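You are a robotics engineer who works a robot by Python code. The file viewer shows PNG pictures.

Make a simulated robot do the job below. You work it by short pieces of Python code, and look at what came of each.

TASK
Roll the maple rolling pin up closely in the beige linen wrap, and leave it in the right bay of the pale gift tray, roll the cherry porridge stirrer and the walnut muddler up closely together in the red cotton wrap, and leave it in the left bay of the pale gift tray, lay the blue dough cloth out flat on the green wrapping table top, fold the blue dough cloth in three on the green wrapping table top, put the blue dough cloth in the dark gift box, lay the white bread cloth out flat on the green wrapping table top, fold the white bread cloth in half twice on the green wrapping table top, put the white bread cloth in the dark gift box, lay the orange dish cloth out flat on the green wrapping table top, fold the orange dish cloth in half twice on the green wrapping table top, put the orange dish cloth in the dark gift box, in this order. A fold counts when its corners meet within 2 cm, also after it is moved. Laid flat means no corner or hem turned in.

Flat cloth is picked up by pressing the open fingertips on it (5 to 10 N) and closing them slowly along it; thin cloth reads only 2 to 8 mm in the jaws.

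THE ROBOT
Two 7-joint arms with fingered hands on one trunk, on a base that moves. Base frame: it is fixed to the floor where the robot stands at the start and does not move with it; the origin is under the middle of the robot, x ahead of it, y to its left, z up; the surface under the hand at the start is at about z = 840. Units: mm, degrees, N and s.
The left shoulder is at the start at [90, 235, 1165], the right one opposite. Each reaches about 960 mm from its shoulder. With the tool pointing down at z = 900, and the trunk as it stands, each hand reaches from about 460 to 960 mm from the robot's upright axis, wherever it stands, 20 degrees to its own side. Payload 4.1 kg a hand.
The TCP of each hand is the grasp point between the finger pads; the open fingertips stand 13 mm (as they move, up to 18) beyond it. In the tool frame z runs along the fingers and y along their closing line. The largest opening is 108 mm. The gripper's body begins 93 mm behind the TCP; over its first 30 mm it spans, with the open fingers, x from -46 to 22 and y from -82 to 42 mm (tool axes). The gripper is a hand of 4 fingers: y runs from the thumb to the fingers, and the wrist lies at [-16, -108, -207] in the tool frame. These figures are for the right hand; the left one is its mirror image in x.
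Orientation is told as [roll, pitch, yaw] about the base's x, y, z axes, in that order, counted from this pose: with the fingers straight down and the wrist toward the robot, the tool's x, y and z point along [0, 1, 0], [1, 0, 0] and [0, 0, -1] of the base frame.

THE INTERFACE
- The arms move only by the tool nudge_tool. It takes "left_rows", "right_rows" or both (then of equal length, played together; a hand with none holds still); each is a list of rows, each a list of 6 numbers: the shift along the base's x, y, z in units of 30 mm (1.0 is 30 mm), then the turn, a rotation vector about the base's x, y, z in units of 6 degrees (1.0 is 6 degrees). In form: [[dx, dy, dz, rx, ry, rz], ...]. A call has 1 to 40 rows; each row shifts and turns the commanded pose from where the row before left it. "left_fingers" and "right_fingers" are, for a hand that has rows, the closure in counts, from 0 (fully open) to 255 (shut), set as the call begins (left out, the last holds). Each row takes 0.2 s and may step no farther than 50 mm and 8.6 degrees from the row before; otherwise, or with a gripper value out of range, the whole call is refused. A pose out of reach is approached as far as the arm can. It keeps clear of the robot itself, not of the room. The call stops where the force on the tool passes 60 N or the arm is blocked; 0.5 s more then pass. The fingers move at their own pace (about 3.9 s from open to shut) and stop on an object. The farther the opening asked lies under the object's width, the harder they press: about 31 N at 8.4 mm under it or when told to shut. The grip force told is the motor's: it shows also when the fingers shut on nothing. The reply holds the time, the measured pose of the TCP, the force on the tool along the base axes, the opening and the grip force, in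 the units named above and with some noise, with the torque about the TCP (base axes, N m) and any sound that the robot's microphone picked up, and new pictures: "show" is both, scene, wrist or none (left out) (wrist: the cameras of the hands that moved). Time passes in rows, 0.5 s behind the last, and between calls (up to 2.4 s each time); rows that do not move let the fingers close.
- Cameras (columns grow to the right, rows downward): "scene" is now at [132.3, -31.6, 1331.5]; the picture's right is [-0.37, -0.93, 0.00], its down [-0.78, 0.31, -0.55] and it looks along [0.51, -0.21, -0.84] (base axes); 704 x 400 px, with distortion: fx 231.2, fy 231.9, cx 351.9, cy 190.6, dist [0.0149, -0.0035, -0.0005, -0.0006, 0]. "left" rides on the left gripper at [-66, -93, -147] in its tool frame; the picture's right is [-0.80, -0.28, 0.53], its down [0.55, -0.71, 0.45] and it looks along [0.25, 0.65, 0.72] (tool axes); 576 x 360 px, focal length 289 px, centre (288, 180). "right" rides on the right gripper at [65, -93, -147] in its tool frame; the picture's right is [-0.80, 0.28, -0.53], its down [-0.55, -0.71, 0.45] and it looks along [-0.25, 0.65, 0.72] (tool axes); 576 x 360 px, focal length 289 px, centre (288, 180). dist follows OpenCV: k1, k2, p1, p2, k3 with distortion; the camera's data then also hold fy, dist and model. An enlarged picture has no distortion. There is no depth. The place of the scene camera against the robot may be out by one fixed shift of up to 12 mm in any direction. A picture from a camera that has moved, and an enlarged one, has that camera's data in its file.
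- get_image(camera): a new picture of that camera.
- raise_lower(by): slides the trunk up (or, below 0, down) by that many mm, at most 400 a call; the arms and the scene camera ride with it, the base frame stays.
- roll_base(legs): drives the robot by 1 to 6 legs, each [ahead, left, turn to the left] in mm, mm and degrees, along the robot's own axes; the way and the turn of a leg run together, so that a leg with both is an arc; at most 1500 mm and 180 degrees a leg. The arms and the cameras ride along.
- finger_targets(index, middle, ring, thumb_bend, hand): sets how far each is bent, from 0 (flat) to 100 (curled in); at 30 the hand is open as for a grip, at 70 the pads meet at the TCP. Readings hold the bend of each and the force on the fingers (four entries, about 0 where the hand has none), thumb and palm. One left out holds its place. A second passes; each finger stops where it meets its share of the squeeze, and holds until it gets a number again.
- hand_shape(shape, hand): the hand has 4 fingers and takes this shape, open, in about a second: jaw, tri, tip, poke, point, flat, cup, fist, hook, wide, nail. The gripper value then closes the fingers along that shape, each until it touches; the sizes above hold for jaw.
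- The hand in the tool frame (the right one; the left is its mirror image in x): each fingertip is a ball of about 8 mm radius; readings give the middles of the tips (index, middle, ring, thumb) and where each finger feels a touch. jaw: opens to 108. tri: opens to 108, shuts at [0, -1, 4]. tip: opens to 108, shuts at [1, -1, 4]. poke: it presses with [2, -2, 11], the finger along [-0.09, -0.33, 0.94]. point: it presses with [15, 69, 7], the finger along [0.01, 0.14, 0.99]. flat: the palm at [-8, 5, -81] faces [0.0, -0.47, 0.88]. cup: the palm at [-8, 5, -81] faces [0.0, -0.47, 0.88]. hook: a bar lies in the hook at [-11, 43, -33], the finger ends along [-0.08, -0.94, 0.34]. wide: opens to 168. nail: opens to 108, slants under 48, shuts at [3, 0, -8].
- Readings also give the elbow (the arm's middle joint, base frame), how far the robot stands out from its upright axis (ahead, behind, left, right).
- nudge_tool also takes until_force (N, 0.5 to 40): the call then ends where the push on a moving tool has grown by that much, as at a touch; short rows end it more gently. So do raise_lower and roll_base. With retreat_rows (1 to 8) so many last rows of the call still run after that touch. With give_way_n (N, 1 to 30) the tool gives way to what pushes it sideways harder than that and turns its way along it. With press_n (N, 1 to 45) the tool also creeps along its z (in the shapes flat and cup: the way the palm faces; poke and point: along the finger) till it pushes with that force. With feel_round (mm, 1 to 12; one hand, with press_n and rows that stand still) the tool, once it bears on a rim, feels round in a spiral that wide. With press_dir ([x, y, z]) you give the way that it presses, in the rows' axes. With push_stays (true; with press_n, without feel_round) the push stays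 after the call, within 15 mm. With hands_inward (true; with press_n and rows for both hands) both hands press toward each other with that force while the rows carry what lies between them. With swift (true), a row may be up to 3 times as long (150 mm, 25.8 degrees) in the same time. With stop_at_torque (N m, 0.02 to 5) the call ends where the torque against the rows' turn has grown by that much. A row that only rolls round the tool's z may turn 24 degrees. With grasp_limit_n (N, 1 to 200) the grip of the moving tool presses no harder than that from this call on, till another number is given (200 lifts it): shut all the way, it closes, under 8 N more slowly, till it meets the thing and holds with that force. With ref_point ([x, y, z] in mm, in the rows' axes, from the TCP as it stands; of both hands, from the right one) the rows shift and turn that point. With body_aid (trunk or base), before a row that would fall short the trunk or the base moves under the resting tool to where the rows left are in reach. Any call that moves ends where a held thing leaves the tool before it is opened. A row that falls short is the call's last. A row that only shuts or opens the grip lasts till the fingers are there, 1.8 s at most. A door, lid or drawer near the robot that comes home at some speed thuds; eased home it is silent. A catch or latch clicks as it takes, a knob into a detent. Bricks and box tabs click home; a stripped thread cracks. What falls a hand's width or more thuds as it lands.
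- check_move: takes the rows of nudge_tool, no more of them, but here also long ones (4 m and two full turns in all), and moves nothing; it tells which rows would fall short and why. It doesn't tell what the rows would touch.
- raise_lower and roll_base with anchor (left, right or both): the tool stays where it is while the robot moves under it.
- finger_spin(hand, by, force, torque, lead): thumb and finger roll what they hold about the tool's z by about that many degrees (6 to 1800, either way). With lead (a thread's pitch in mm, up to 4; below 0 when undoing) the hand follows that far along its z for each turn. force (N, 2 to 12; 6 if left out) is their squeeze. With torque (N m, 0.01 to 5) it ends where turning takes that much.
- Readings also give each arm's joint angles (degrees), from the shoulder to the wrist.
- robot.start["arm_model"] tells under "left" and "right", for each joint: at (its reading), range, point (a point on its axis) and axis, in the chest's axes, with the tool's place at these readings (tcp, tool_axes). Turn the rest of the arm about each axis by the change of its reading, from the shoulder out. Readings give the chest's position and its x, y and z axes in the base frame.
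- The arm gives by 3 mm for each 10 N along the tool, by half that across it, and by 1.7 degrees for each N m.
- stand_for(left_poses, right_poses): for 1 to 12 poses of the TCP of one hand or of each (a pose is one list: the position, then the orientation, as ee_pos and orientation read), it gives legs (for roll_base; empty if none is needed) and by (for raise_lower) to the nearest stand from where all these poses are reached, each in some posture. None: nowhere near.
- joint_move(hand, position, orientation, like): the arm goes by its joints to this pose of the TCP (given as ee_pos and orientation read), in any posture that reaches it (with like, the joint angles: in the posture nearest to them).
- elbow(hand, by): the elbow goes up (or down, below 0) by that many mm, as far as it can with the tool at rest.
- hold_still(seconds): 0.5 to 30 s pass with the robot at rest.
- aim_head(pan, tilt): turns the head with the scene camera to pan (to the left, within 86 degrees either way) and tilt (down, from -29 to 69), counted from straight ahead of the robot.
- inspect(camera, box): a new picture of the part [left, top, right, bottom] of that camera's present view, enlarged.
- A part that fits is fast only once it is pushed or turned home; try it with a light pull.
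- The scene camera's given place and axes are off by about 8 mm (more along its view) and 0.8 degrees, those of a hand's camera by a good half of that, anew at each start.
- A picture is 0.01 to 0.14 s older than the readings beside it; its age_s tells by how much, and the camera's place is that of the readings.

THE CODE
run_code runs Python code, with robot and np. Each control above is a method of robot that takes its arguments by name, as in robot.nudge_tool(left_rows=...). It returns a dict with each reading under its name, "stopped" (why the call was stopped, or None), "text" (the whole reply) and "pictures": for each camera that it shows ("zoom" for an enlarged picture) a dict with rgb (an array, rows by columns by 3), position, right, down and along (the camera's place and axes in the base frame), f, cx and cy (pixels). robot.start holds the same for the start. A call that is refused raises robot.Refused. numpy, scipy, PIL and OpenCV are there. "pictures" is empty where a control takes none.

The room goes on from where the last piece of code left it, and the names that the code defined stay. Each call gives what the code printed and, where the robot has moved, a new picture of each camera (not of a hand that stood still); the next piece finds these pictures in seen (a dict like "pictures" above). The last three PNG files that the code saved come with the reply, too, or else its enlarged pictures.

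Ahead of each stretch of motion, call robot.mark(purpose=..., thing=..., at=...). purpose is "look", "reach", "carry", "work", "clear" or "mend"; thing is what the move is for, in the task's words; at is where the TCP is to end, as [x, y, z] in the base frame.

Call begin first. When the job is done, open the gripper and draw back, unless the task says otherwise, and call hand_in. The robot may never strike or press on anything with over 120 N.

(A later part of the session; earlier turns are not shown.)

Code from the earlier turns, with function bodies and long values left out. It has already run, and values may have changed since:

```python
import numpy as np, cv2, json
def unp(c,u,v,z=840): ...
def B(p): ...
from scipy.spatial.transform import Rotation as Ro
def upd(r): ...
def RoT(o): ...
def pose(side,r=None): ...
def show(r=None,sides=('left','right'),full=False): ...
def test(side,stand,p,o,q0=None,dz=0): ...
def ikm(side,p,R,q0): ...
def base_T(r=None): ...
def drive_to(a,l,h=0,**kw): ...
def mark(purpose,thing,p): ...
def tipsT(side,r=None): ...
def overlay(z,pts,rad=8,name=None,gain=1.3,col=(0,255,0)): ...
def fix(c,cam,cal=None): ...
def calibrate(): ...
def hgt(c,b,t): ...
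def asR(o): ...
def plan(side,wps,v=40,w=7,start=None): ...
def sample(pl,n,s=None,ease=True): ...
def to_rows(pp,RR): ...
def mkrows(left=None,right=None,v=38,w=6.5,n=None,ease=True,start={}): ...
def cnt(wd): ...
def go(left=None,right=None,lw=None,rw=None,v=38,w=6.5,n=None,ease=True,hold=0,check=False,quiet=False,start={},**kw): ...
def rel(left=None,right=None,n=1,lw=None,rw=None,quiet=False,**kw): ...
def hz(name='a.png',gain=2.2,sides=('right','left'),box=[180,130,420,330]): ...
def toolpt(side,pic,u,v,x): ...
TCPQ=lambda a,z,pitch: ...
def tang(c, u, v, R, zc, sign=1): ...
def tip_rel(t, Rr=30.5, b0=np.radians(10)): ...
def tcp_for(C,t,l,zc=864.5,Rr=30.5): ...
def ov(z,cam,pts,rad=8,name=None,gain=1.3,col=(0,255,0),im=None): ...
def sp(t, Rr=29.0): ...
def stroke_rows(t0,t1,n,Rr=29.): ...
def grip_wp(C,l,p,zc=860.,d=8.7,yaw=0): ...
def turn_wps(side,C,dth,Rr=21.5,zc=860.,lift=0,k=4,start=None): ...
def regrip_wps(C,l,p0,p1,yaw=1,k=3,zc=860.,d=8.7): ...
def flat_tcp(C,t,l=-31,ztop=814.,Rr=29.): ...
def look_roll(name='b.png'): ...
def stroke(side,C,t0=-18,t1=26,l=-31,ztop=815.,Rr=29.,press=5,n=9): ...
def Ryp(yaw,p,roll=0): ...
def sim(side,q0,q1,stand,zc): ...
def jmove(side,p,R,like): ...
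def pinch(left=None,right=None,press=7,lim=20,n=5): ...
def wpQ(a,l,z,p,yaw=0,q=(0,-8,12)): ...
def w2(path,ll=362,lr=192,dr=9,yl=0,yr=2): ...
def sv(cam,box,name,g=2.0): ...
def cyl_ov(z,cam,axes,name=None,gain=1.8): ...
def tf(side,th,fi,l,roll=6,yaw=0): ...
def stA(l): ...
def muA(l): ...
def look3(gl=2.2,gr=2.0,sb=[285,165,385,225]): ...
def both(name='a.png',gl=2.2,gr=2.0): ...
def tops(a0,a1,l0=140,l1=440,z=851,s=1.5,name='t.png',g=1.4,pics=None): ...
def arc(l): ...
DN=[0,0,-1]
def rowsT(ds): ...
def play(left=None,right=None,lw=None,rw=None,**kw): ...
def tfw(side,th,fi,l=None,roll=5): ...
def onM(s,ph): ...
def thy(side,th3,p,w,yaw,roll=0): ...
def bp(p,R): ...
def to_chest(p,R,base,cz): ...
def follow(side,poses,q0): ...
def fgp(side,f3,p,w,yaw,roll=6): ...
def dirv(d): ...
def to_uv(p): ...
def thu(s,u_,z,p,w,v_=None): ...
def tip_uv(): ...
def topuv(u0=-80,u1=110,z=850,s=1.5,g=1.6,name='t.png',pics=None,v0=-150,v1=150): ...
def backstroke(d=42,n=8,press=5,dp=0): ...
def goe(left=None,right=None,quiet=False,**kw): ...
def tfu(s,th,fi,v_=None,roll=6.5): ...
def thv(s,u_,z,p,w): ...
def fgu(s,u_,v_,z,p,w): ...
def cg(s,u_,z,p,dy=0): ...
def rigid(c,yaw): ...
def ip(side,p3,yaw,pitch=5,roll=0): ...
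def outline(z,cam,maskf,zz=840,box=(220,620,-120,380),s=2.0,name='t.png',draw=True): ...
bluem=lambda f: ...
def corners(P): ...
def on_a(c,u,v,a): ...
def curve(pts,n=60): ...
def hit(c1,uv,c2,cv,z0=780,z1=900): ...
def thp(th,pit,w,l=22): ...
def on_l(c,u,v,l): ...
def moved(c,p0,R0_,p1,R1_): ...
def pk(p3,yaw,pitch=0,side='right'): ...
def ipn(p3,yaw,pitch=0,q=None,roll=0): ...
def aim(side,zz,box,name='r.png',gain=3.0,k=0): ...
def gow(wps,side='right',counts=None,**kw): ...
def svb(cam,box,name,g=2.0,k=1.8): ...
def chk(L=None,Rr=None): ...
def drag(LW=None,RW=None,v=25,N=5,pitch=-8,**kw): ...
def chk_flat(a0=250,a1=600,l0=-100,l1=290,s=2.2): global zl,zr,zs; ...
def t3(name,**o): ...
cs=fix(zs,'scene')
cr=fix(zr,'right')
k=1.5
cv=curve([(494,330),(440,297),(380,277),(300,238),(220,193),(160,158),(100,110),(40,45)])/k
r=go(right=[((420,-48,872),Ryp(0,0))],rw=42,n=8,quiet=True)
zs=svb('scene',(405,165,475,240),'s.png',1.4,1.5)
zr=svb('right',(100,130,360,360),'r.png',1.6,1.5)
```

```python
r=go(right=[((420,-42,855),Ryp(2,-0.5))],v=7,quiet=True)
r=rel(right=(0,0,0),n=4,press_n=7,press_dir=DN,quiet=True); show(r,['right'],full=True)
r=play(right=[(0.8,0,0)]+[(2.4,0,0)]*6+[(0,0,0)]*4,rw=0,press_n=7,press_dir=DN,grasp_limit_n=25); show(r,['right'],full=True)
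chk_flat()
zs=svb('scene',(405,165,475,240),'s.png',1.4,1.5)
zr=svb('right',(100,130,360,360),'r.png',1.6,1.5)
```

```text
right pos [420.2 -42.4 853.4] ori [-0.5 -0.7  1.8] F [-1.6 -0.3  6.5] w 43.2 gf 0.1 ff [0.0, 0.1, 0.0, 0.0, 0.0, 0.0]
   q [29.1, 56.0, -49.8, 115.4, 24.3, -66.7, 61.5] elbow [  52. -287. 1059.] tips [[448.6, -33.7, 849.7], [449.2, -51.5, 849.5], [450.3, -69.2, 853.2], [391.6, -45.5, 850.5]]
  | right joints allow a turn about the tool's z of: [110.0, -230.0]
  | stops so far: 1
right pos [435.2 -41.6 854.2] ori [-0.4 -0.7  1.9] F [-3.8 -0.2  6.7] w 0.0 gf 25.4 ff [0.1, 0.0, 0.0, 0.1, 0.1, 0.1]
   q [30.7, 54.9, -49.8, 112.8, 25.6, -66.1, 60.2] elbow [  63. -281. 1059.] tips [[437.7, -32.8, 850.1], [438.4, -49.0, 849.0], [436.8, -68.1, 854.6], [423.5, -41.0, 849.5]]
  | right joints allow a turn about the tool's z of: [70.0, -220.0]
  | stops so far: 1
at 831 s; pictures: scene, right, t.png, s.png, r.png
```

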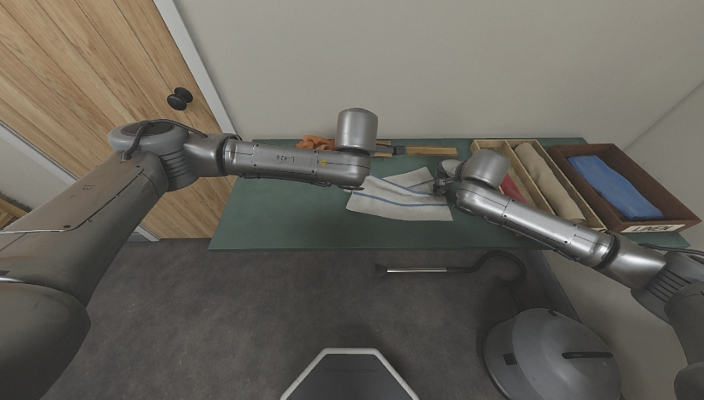

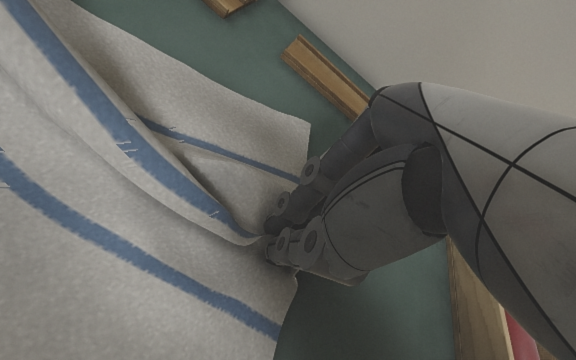

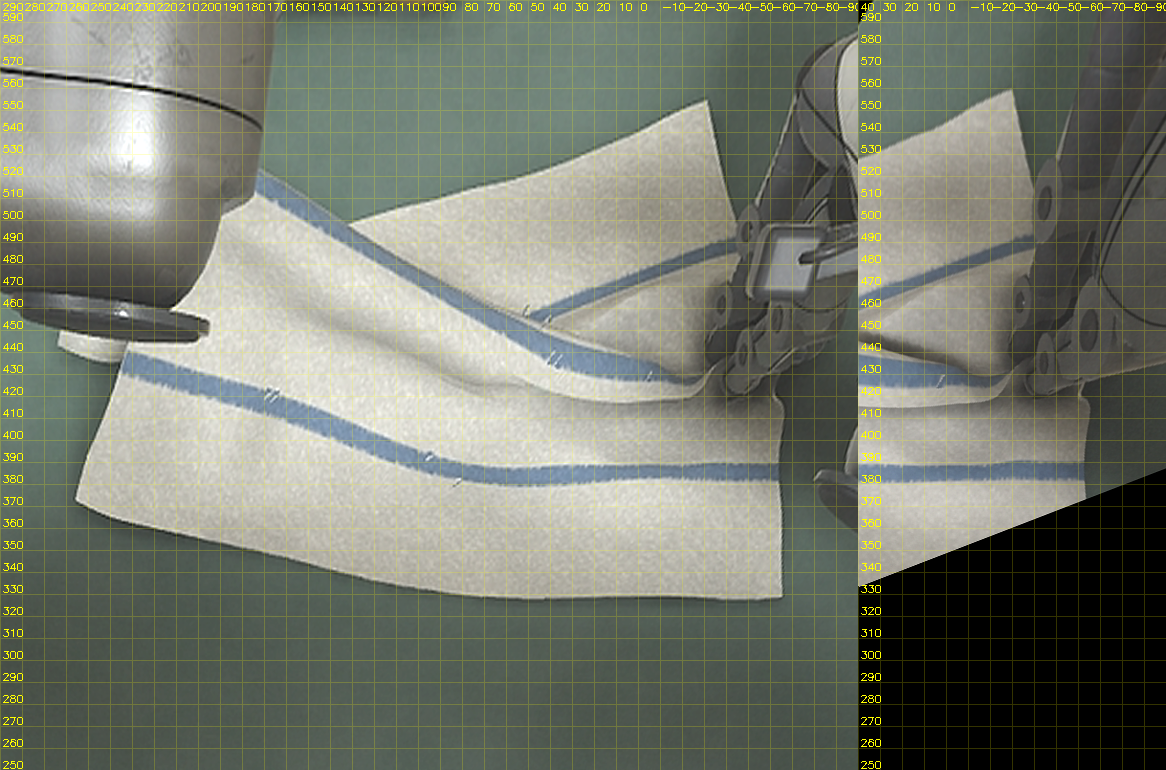

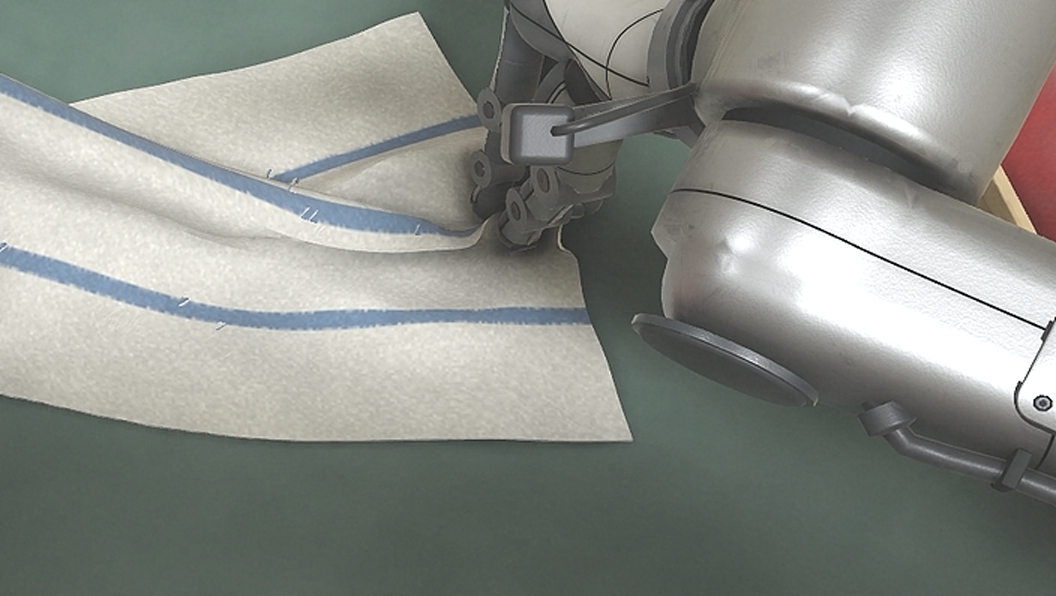

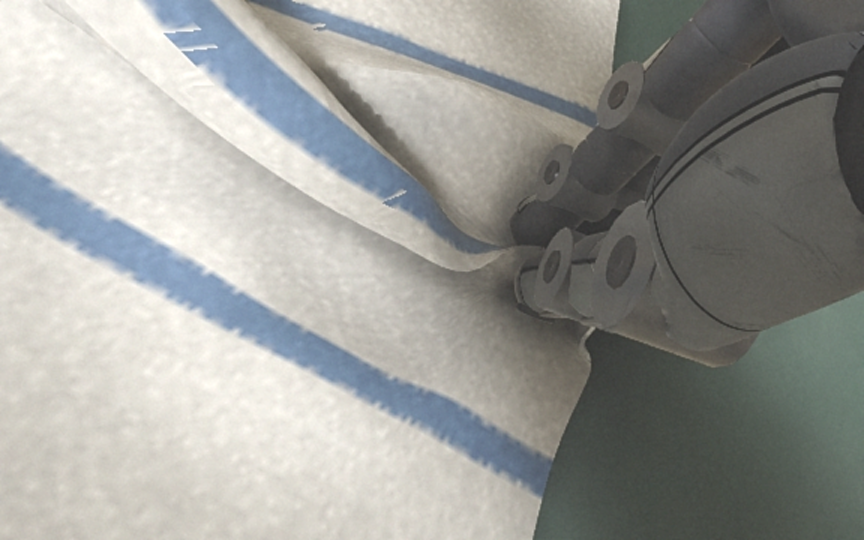

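```python
mark('mend','white bread cloth',(435,-42,853))
p,R=pose('right'); th=tipsT('right')[3]
r=rel(right=(0,0,0,0,-4,0),n=2,press_n=5,press_dir=DN,ref_point=[float(x) for x in B(th-p)],quiet=True); show(r,['right'],full=True)
r=upd(robot.finger_targets(index=36,middle=36,ring=36,hand='right')); show(r,['right'],full=True); print(r['right_bend'])
chk_flat()
```

```text
right pos [435.  -42.  855.1] ori [-0.4 -4.4  2. ] F [-1.2 -0.7  4.8] w 0.0 gf 24.8 ff [0.1, 0.0, 0.0, 0.0, 0.0, 0.0]
   q [28.3, 54.9, -49.1, 113.7, 20.4, -63.9, 61.6] elbow [  51. -283. 1052.] tips [[437.8, -33.2, 851.2], [438.6, -49.4, 850.1], [436.6, -68.5, 855.5], [423.6, -41.4, 849.7]]
  | right joints allow a turn about the tool's z of: [70.0, -230.0]
  | stops so far: 1
right pos [434.8 -42.4 852.6] ori [-0.5 -4.5  2. ] F [-1.6 -1.1  1.3] w 10.9 gf 0.0 ff [0.0, 0.0, 0.1, 0.0, 0.0, 0.0]
   q [28.1, 54.7, -49.2, 113.6, 19.9, -63.8, 61.7] elbow [  50. -282. 1050.] tips [[477.1, -32.7, 848.6], [474.9, -51.1, 850.6], [471.0, -68.2, 852.4], [460.2, -32.7, 868.6]]
  | stops so far: 1
[43.0, 46.0, 49.0, 81.0]
at 834 s; pictures: scene, right, t.png
```

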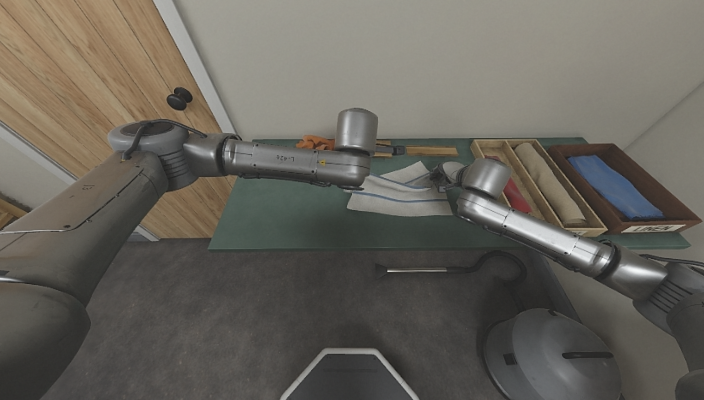

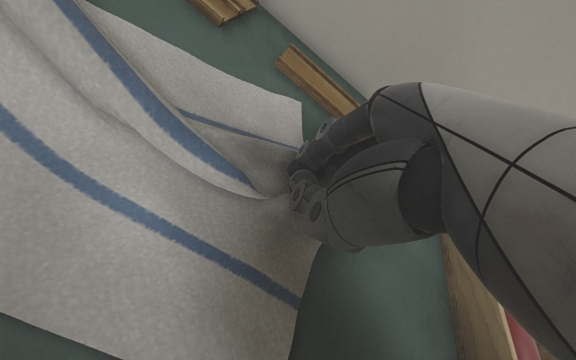

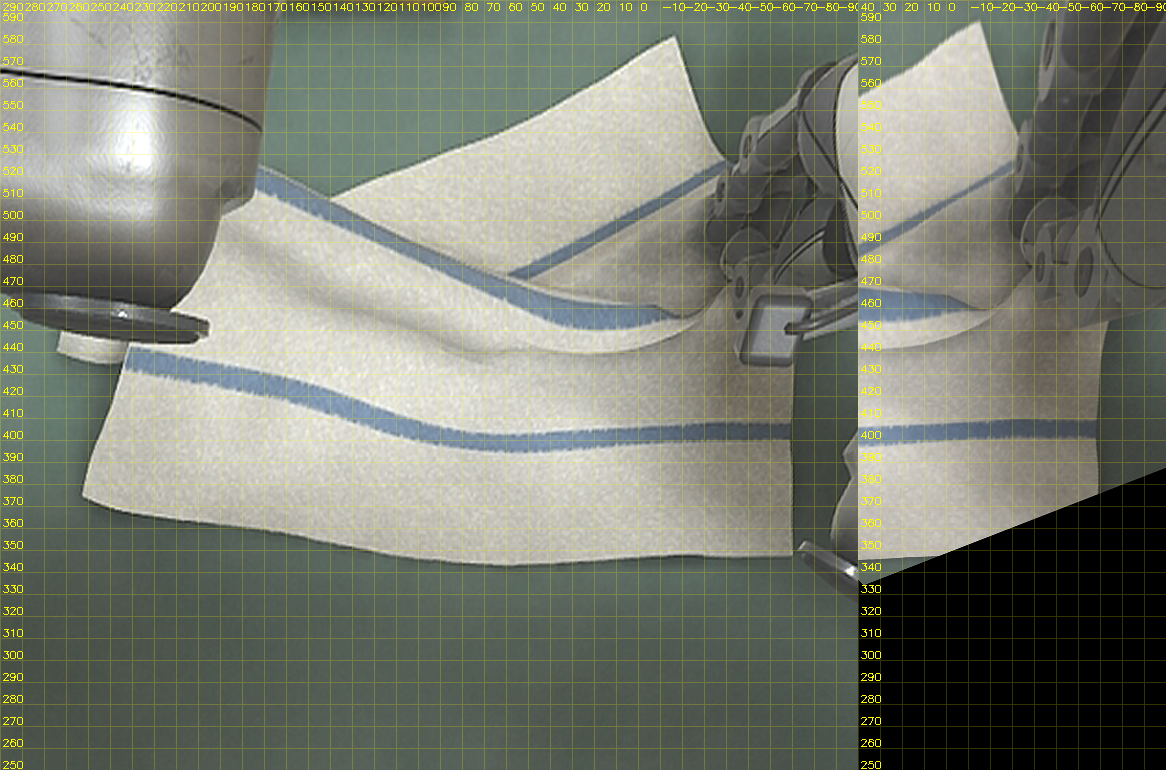

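```python
r=go(right=[((438,-41,866),Ryp(4,-2)),((458,-36,874),Ryp(6,0))],rw=50,v=[6,6],n=8,ease=False,quiet=True); show(r,['right'],full=True); print(r['right_bend'])
chk_flat(a0=280,a1=620)
zs=svb('scene',(395,155,465,230),'s.png',1.4,1.5)
zr=svb('right',(100,100,360,330),'r.png',1.6,1.5)
```

```text
right pos [457.9 -35.8 873.2] ori [0.3 0.  5.8] F [-1.6 -1.  -0.2] w 49.1 gf 0.0 ff [0.1, 0.0, 0.0, 0.0, 0.0, 0.0]
   q [34.9, 55.2, -49.7, 110.6, 32.0, -64.5, 54.9] elbow [  82. -278. 1074.] tips [[490.4, -23.2, 869.6], [491.9, -43.1, 868.7], [495.1, -59.6, 872.0], [425.0, -41.9, 870.5]]
  | right joints allow a turn about the tool's z of: [70.0, -210.0]
  | stops so far: 1
[51.0, 51.0, 51.0, 53.0]
at 836 s; pictures: scene, right, t.png, s.png, r.png
```

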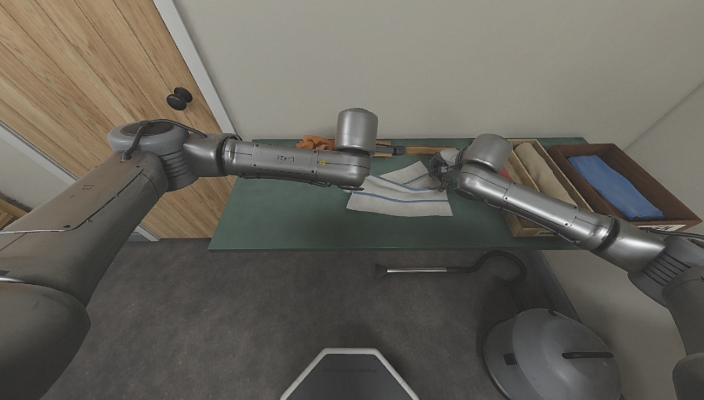

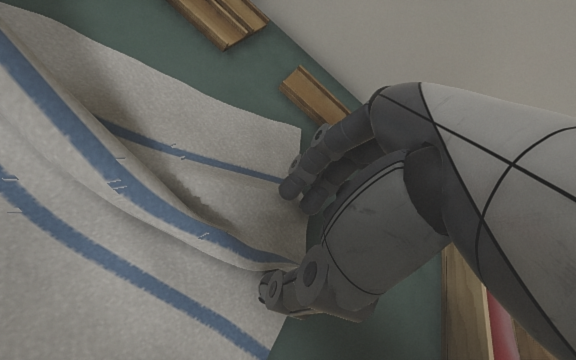

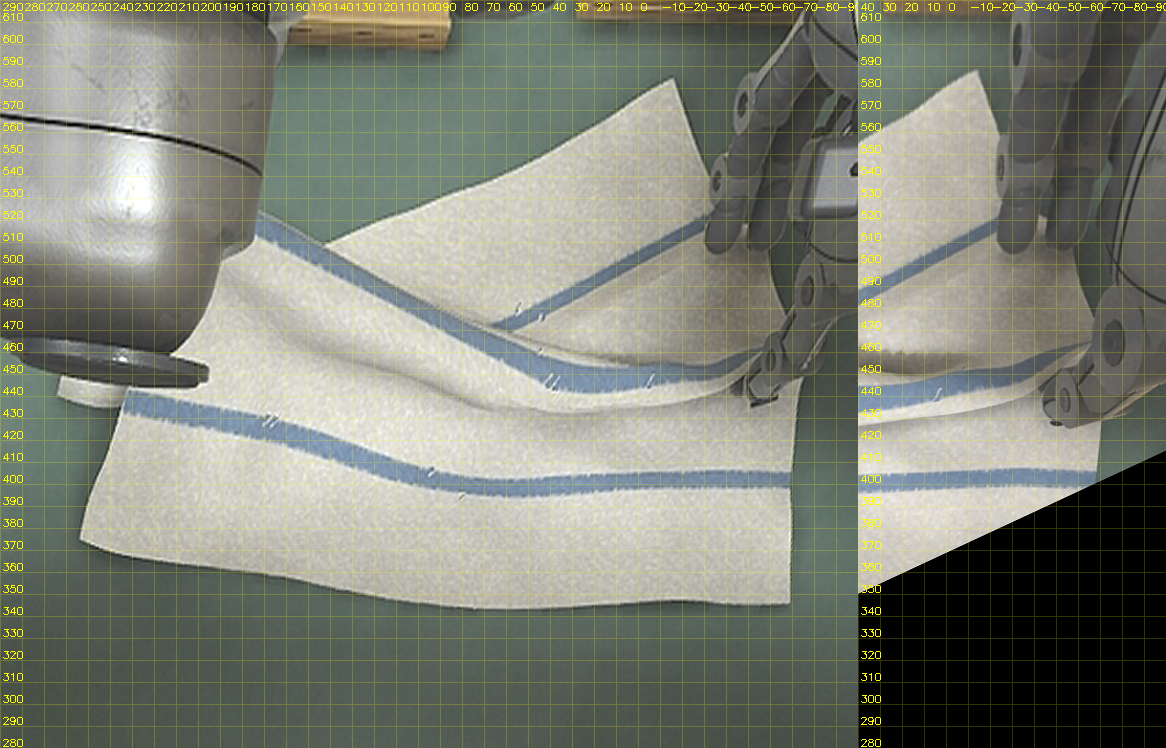

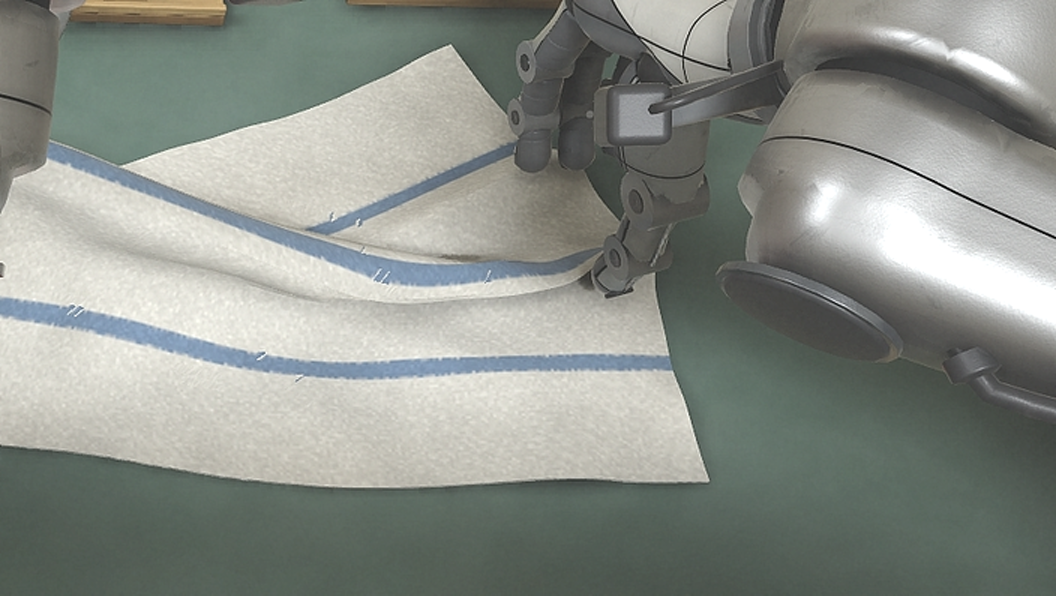

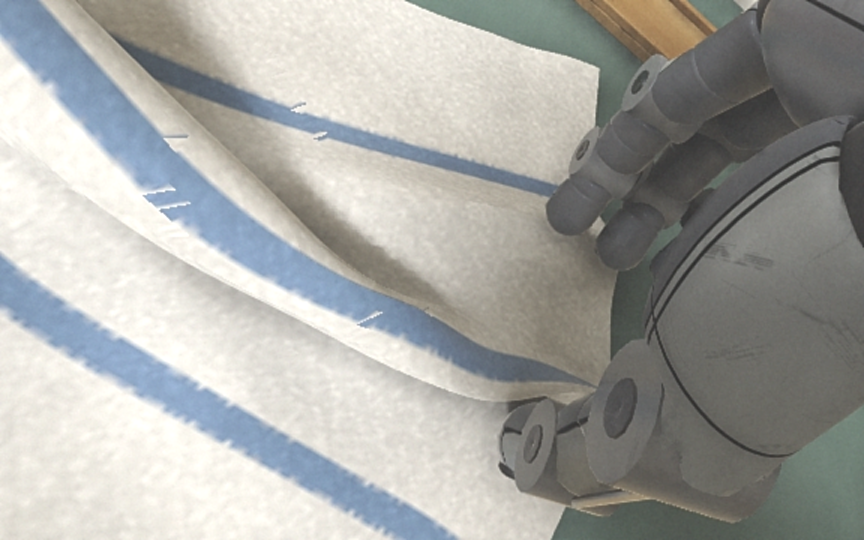

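```python
mark('work','white bread cloth',(488,-32,853))
r=go(right=[((457,-35,860),Ryp(8,0)),((467,-34,859),Ryp(8,0)),((468,-34,854.5),Ryp(8,0))],rw=42,v=[7,5,5],ease=False,quiet=True)
r=rel(right=(0,0,0),n=4,press_n=9,press_dir=DN,quiet=True); show(r,['right'],full=True)
chk_flat(a0=280,a1=620)
zr=svb('right',(100,100,360,330),'r.png',1.6,1.5)
```

```text
right pos [468.8 -33.7 853.7] ori [-0.2 -0.4  8.1] F [-0.5 -2.4  9.9] w 40.3 gf 0.0 ff [0.0, 0.0, 0.1, 0.0, 0.0, 0.0]
   q [35.0, 53.3, -50.8, 106.4, 31.5, -60.9, 51.6] elbow [  86. -269. 1066.] tips [[495.2, -20.9, 850.1], [497.8, -39.5, 849.5], [502.3, -56.0, 851.9], [439.3, -39.9, 850.3]]
  | right joints allow a turn about the tool's z of: [80.0, -200.0]
  | stops so far: 1
at 839 s; pictures: scene, right, t.png, r.png
```

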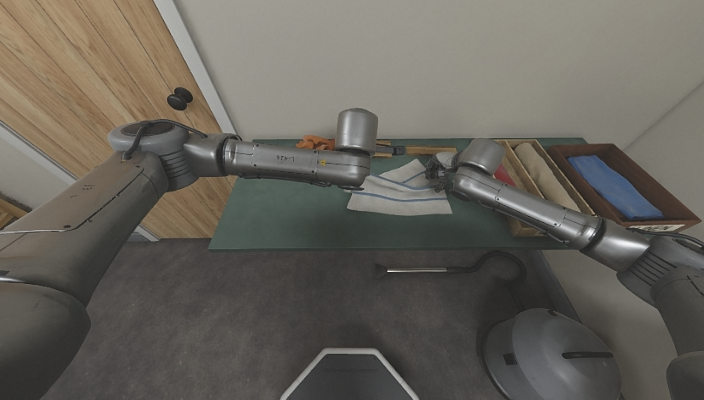

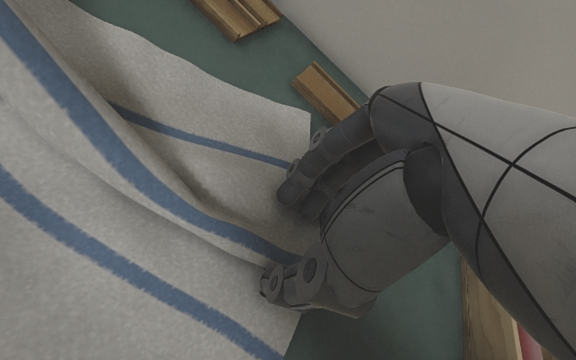

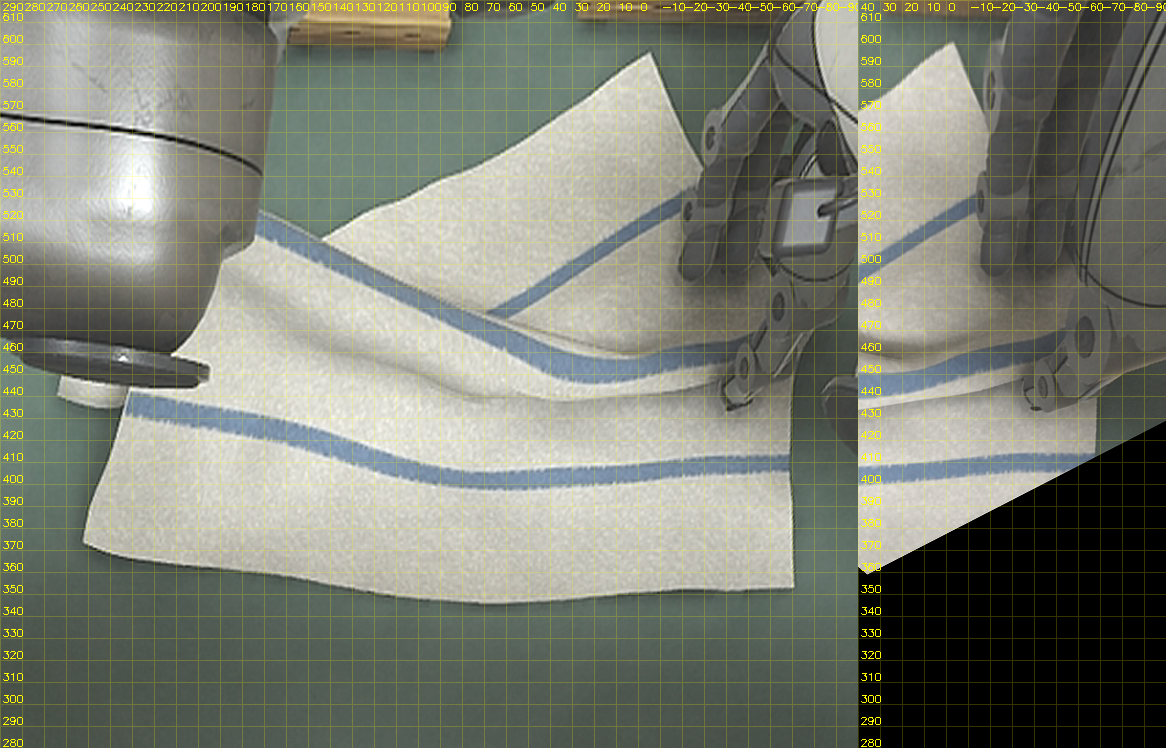

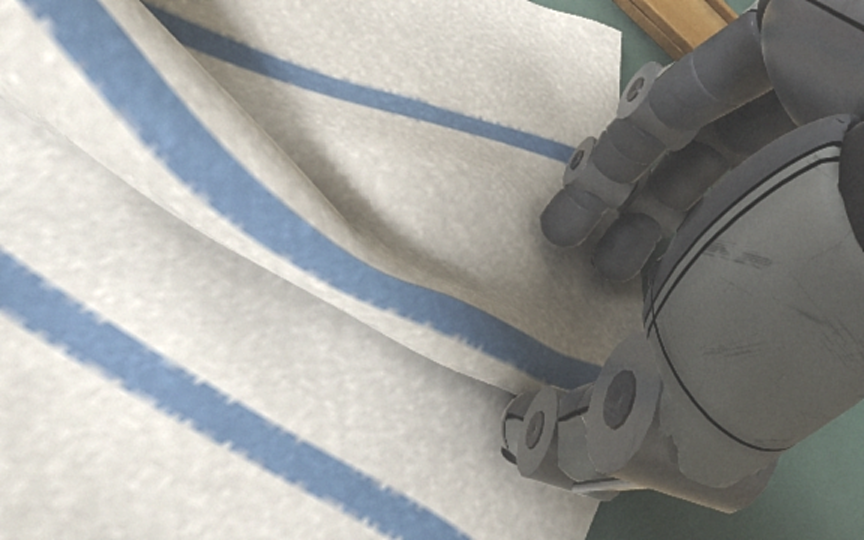

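```python
mark('mend','white bread cloth',(488,-31,853))
r=play(right=[(1.2,0.1,0)]+[(2.5,0.3,0)]*7+[(0,0,0)],rw=86,press_n=9,press_dir=DN); show(r,['right'],full=True)
chk_flat(a0=300,a1=640)
zr=svb('right',(100,100,360,360),'r.png',1.6,1.5)
```

```text
right pos [487.2 -32.6 852.8] ori [-0.4 -0.6  8.1] F [-2.8 -0.1  7.9] w 80.1 gf 0.0 ff [0.0, 0.1, 0.0, 0.0, 0.0, 0.1]
   q [36.9, 51.7, -51.1, 102.7, 32.4, -60.0, 50.1] elbow [  99. -260. 1065.] tips [[537.5, -16.0, 849.7], [532.5, -35.4, 849.4], [536.2, -54.4, 852.6], [438.8, -45.6, 849.6]]
  | right joints allow a turn about the tool's z of: [130.0, -190.0]
  | stops so far: 1
at 843 s; pictures: scene, right, t.png, r.png
```

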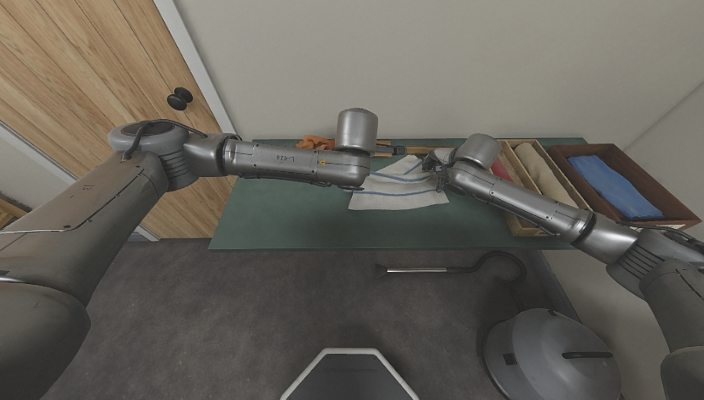

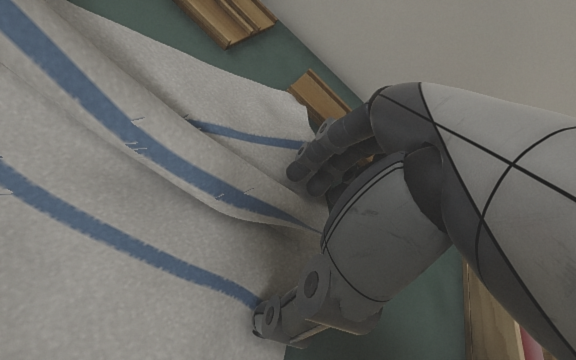

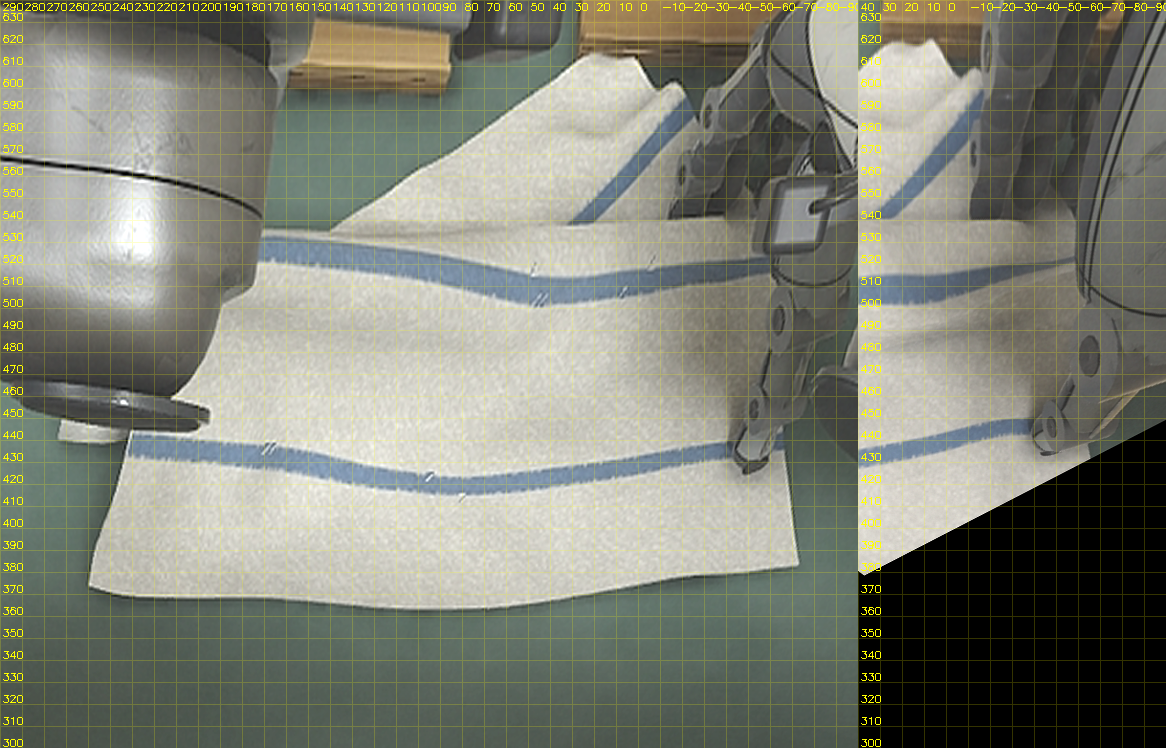

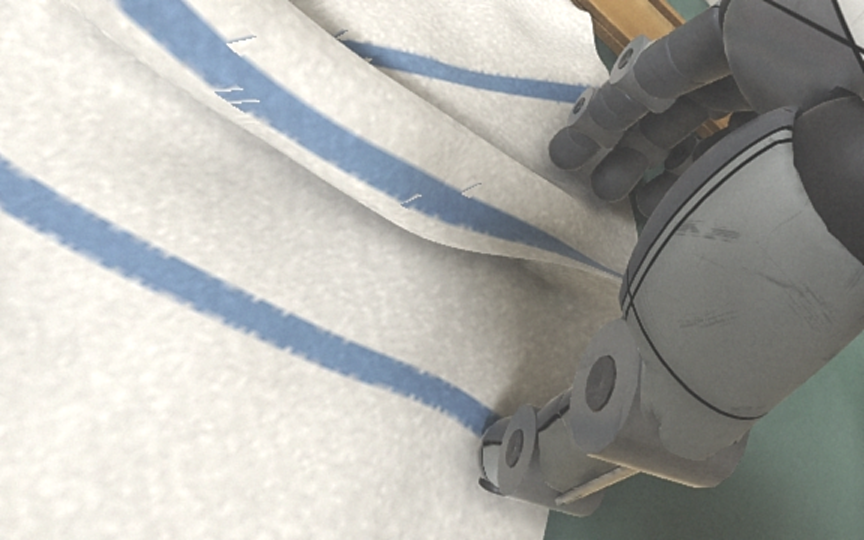

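```python
mark('work','white bread cloth',(527,-28,857))
f3=(534,-36,852.0)
r=go(right=[fgp('right',f3,4,83,12,roll=0)],n=2,quiet=True)
ws=list(np.maximum(84-5.54*np.arange(1,17),0))
W=[fgp('right',f3,4+2*(1-w/84),w,12,roll=0) for w in ws]
p,R=pose('right'); rows=[]
for q,Q in W:
    rows.append(np.r_[q-p,Ro.from_matrix(Q@R.T).as_rotvec(degrees=True)]); p,R=q,Q
r=play(right=rows+[np.zeros(6)]*2,rw=0,grasp_limit_n=25); show(r,['right'],full=True)
chk_flat(a0=300,a1=640)
zr=svb('right',(150,120,360,330),'r.png',1.6,1.5)
zs=svb('scene',(395,145,465,215),'s.png',1.4,1.5)
```

```text
right pos [522.6 -28.7 855.8] ori [ 0.2  6.8 11.8] F [-1.2  1.5  1.2] w 0.0 gf 25.2 ff [0.0, 0.1, 0.1, 0.0, 0.1, 0.0]
   q [45.7, 48.7, -53.3, 92.1, 46.7, -61.9, 39.0] elbow [ 145. -233. 1089.] tips [[521.3, -20.4, 851.8], [525.5, -35.7, 850.8], [527.8, -54.7, 855.7], [510.6, -31.5, 852.9]]
  | right joints allow a turn about the tool's z of: [130.0, -80.0]
  | stops so far: 1
at 848 s; pictures: scene, right, t.png, r.png, s.png
```

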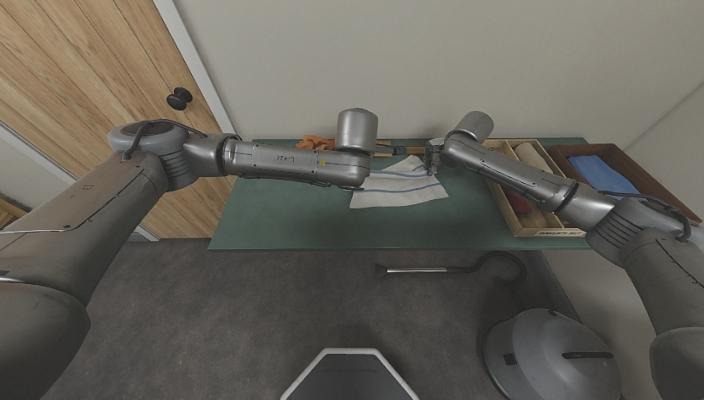

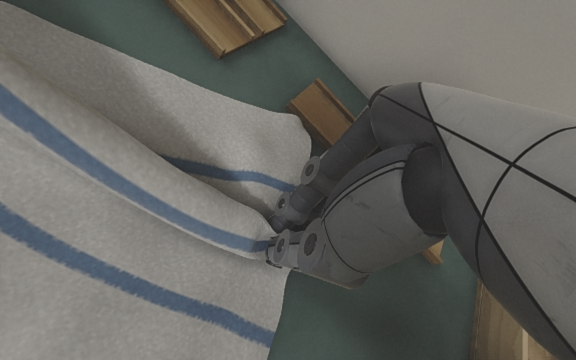

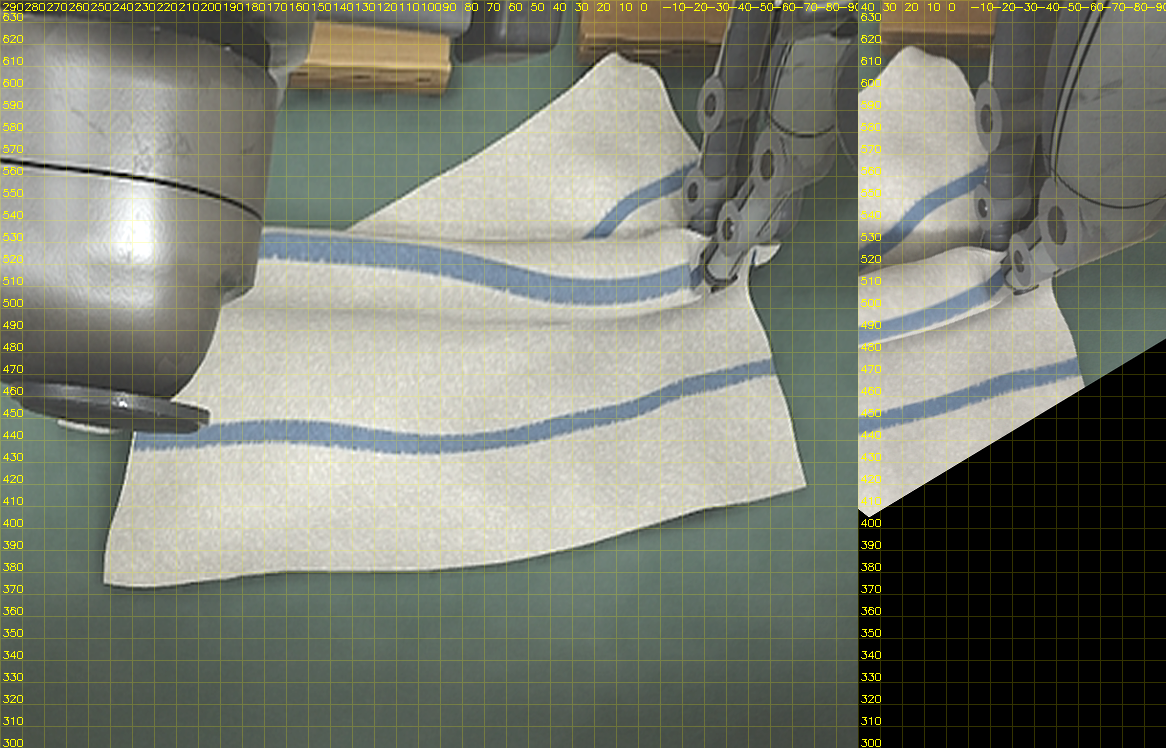

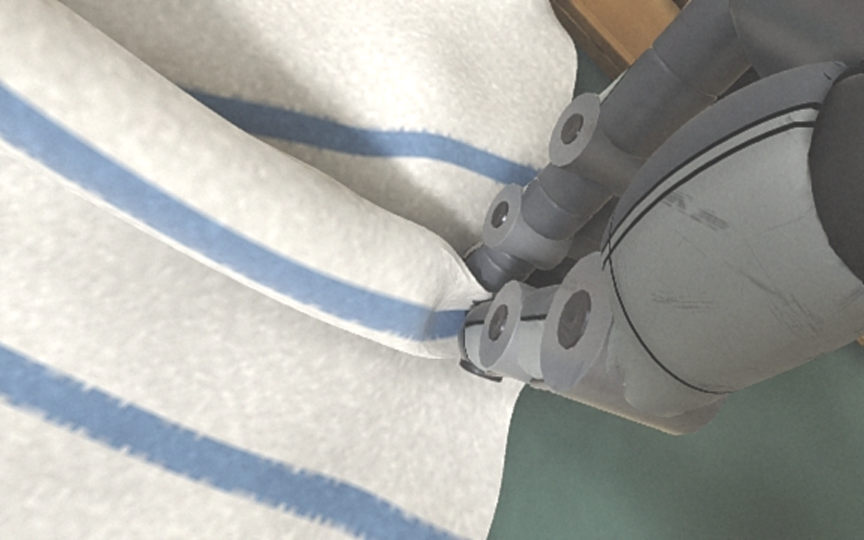

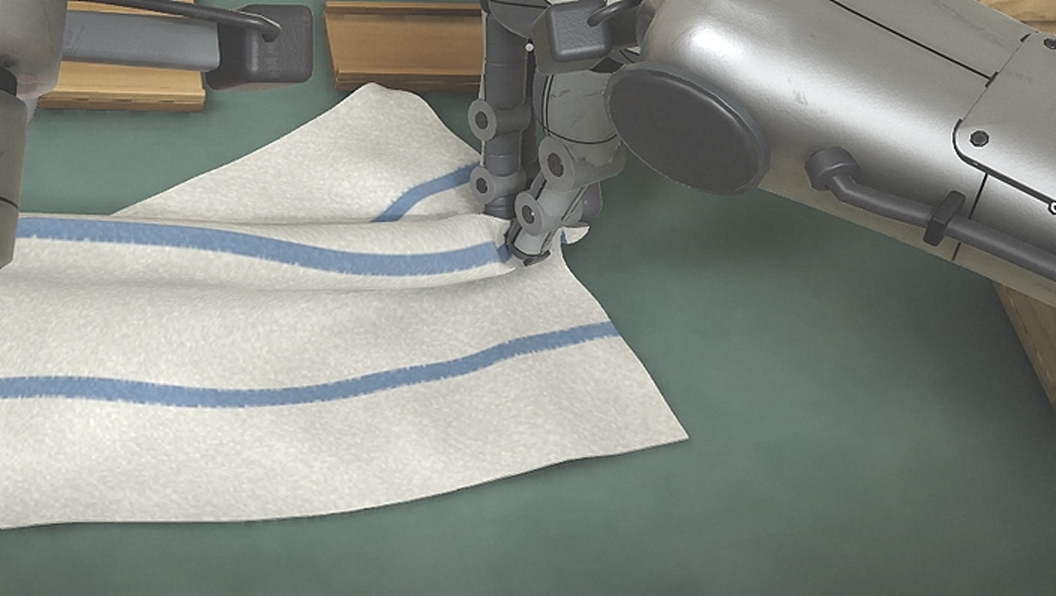

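```python
mark('work','white bread cloth',(470,-50,1005))
r=go(left=[((440,215,962),Ryp(-2,0)),((470,232,1005),Ryp(-1,0))],right=[((505,-38,900),Ryp(8,4)),((470,-50,1005),Ryp(1,0))],v=14); 
zs=svb('scene',(335,135,470,200),'s.png',1.3,1.5)
zr=svb('right',(120,190,330,360),'r.png',1.6,1.5)
zl=svb('left',(270,170,450,300),'l.png',1.8,1.5)
```

```text
left pos [ 470.2  230.6 1005.2] ori [-0.3 -0.3 -1.1] F [-2.3 -2.8  0.6] w 0.0 gf 24.6 ff [0.1, 0.0, 0.1, 0.1, 0.0, 0.0]
right pos [ 470.3  -49.9 1004.7] ori [-0.1  0.   1.3] F [ 0.6  1.3 -2.5] w 0.0 gf 25.0 ff [0.0, 0.0, 0.0, 0.0, 0.0, 0.0]
  | left joints allow a turn about the tool's z of: [180.0, -100.0]
  | right joints allow a turn about the tool's z of: [110.0, -220.0]
  | stops so far: 1
at 854 s; pictures: scene, right, left, s.png, r.png, l.png
```

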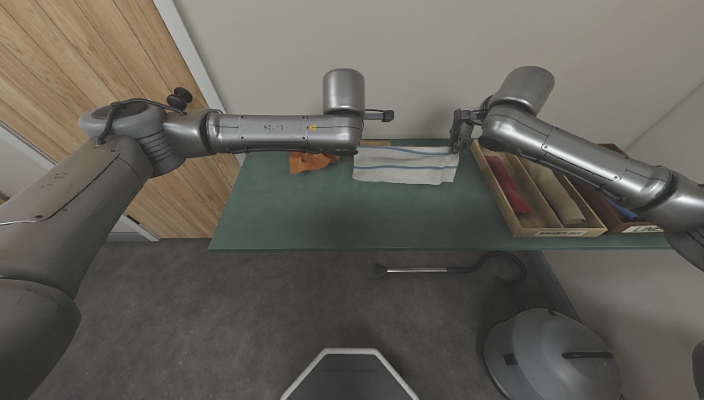

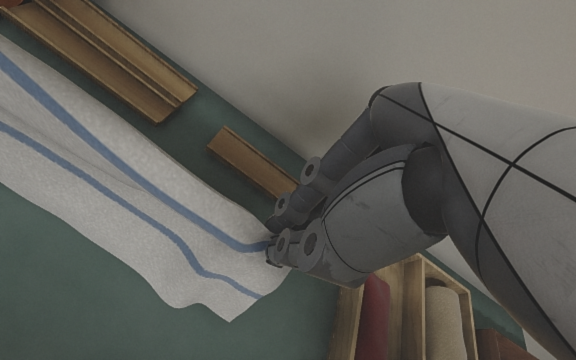

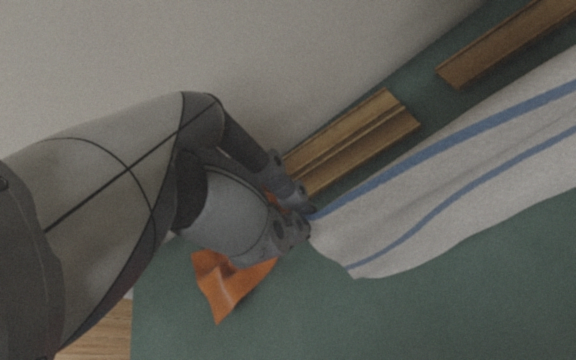

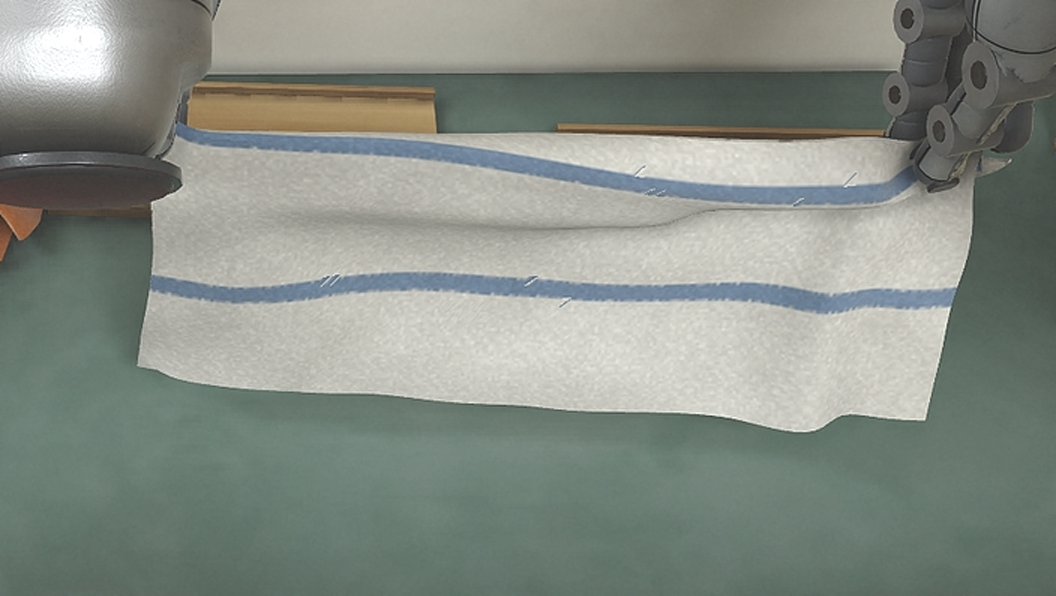

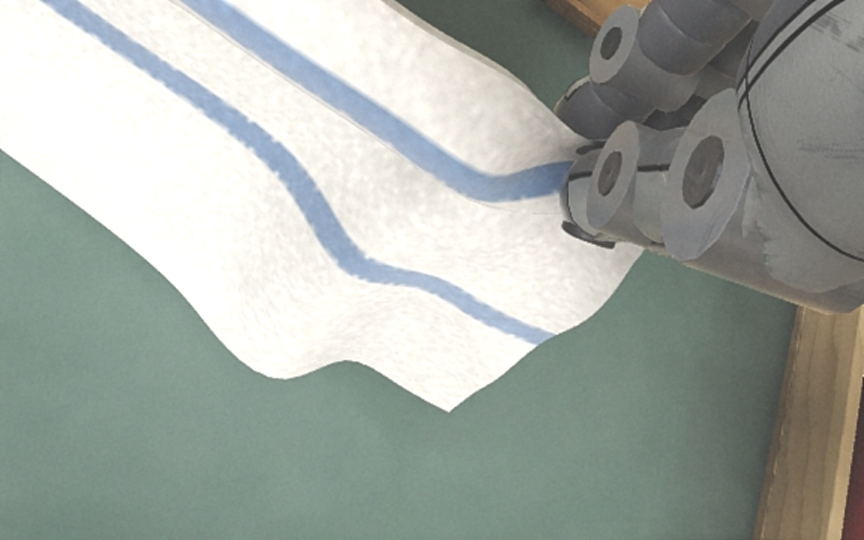

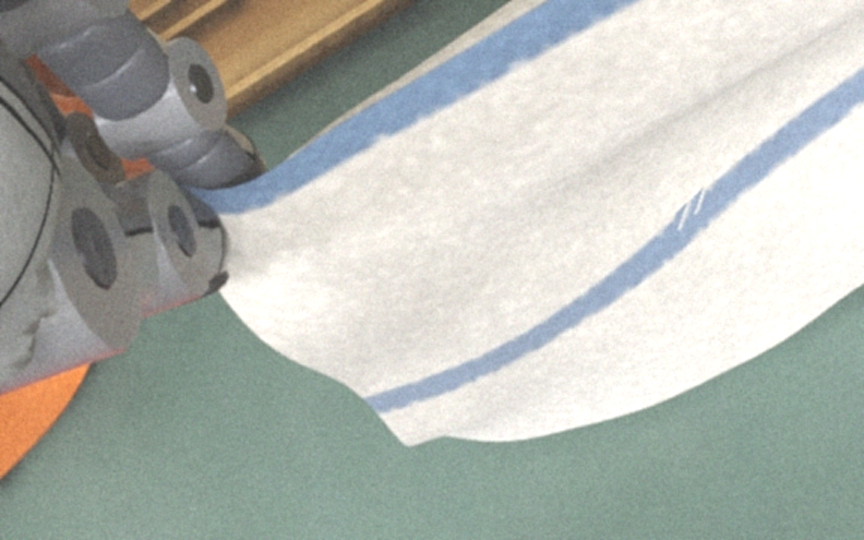

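```python
cs=fix(zs,'scene');cl=fix(zl,'left');cr=fix(zr,'right');k=1.5
a=t3('near R corner',s=(925,420),r=(449,411))
b=t3('near R stripe',s=(953,296),r=(546,340))
c=t3('near L stripe',s=(151,283),l=(373,404))
d=t3('near L corner',s=(138,366),l=(409,446))
print(tipsT('left').round(1),tipsT('right').round(1))
zs2=svb('scene',(440,135,475,170),'s.png',1.4,1.3)
```

```text
near R corner [442.3 -82.3 878.3] [[-3.4, -0.4], [3.2, 3.4]]
near R stripe [451.  -75.4 940.1] [[-1.5, -0.1], [1.7, 1.5]]
near L stripe [458.6 227.5 938.7] [[1.9, 1.2], [-4.7, -0.2]]
near L corner [465.  234.8 887.3] [[-2.6, -1.6], [5.7, 0.2]]
[[ 479.7  227.3 1000.1]
 [ 471.2  241.6 1003.5]
 [ 472.4  257.  1004.9]
 [ 467.   229.  1004.4]] [[ 471.1  -41.4 1000.7]
 [ 472.5  -57.2  999.9]
 [ 470.7  -76.4 1004.7]
 [ 459.5  -49.9 1000.2]]
at 855 s; pictures: s.png
```

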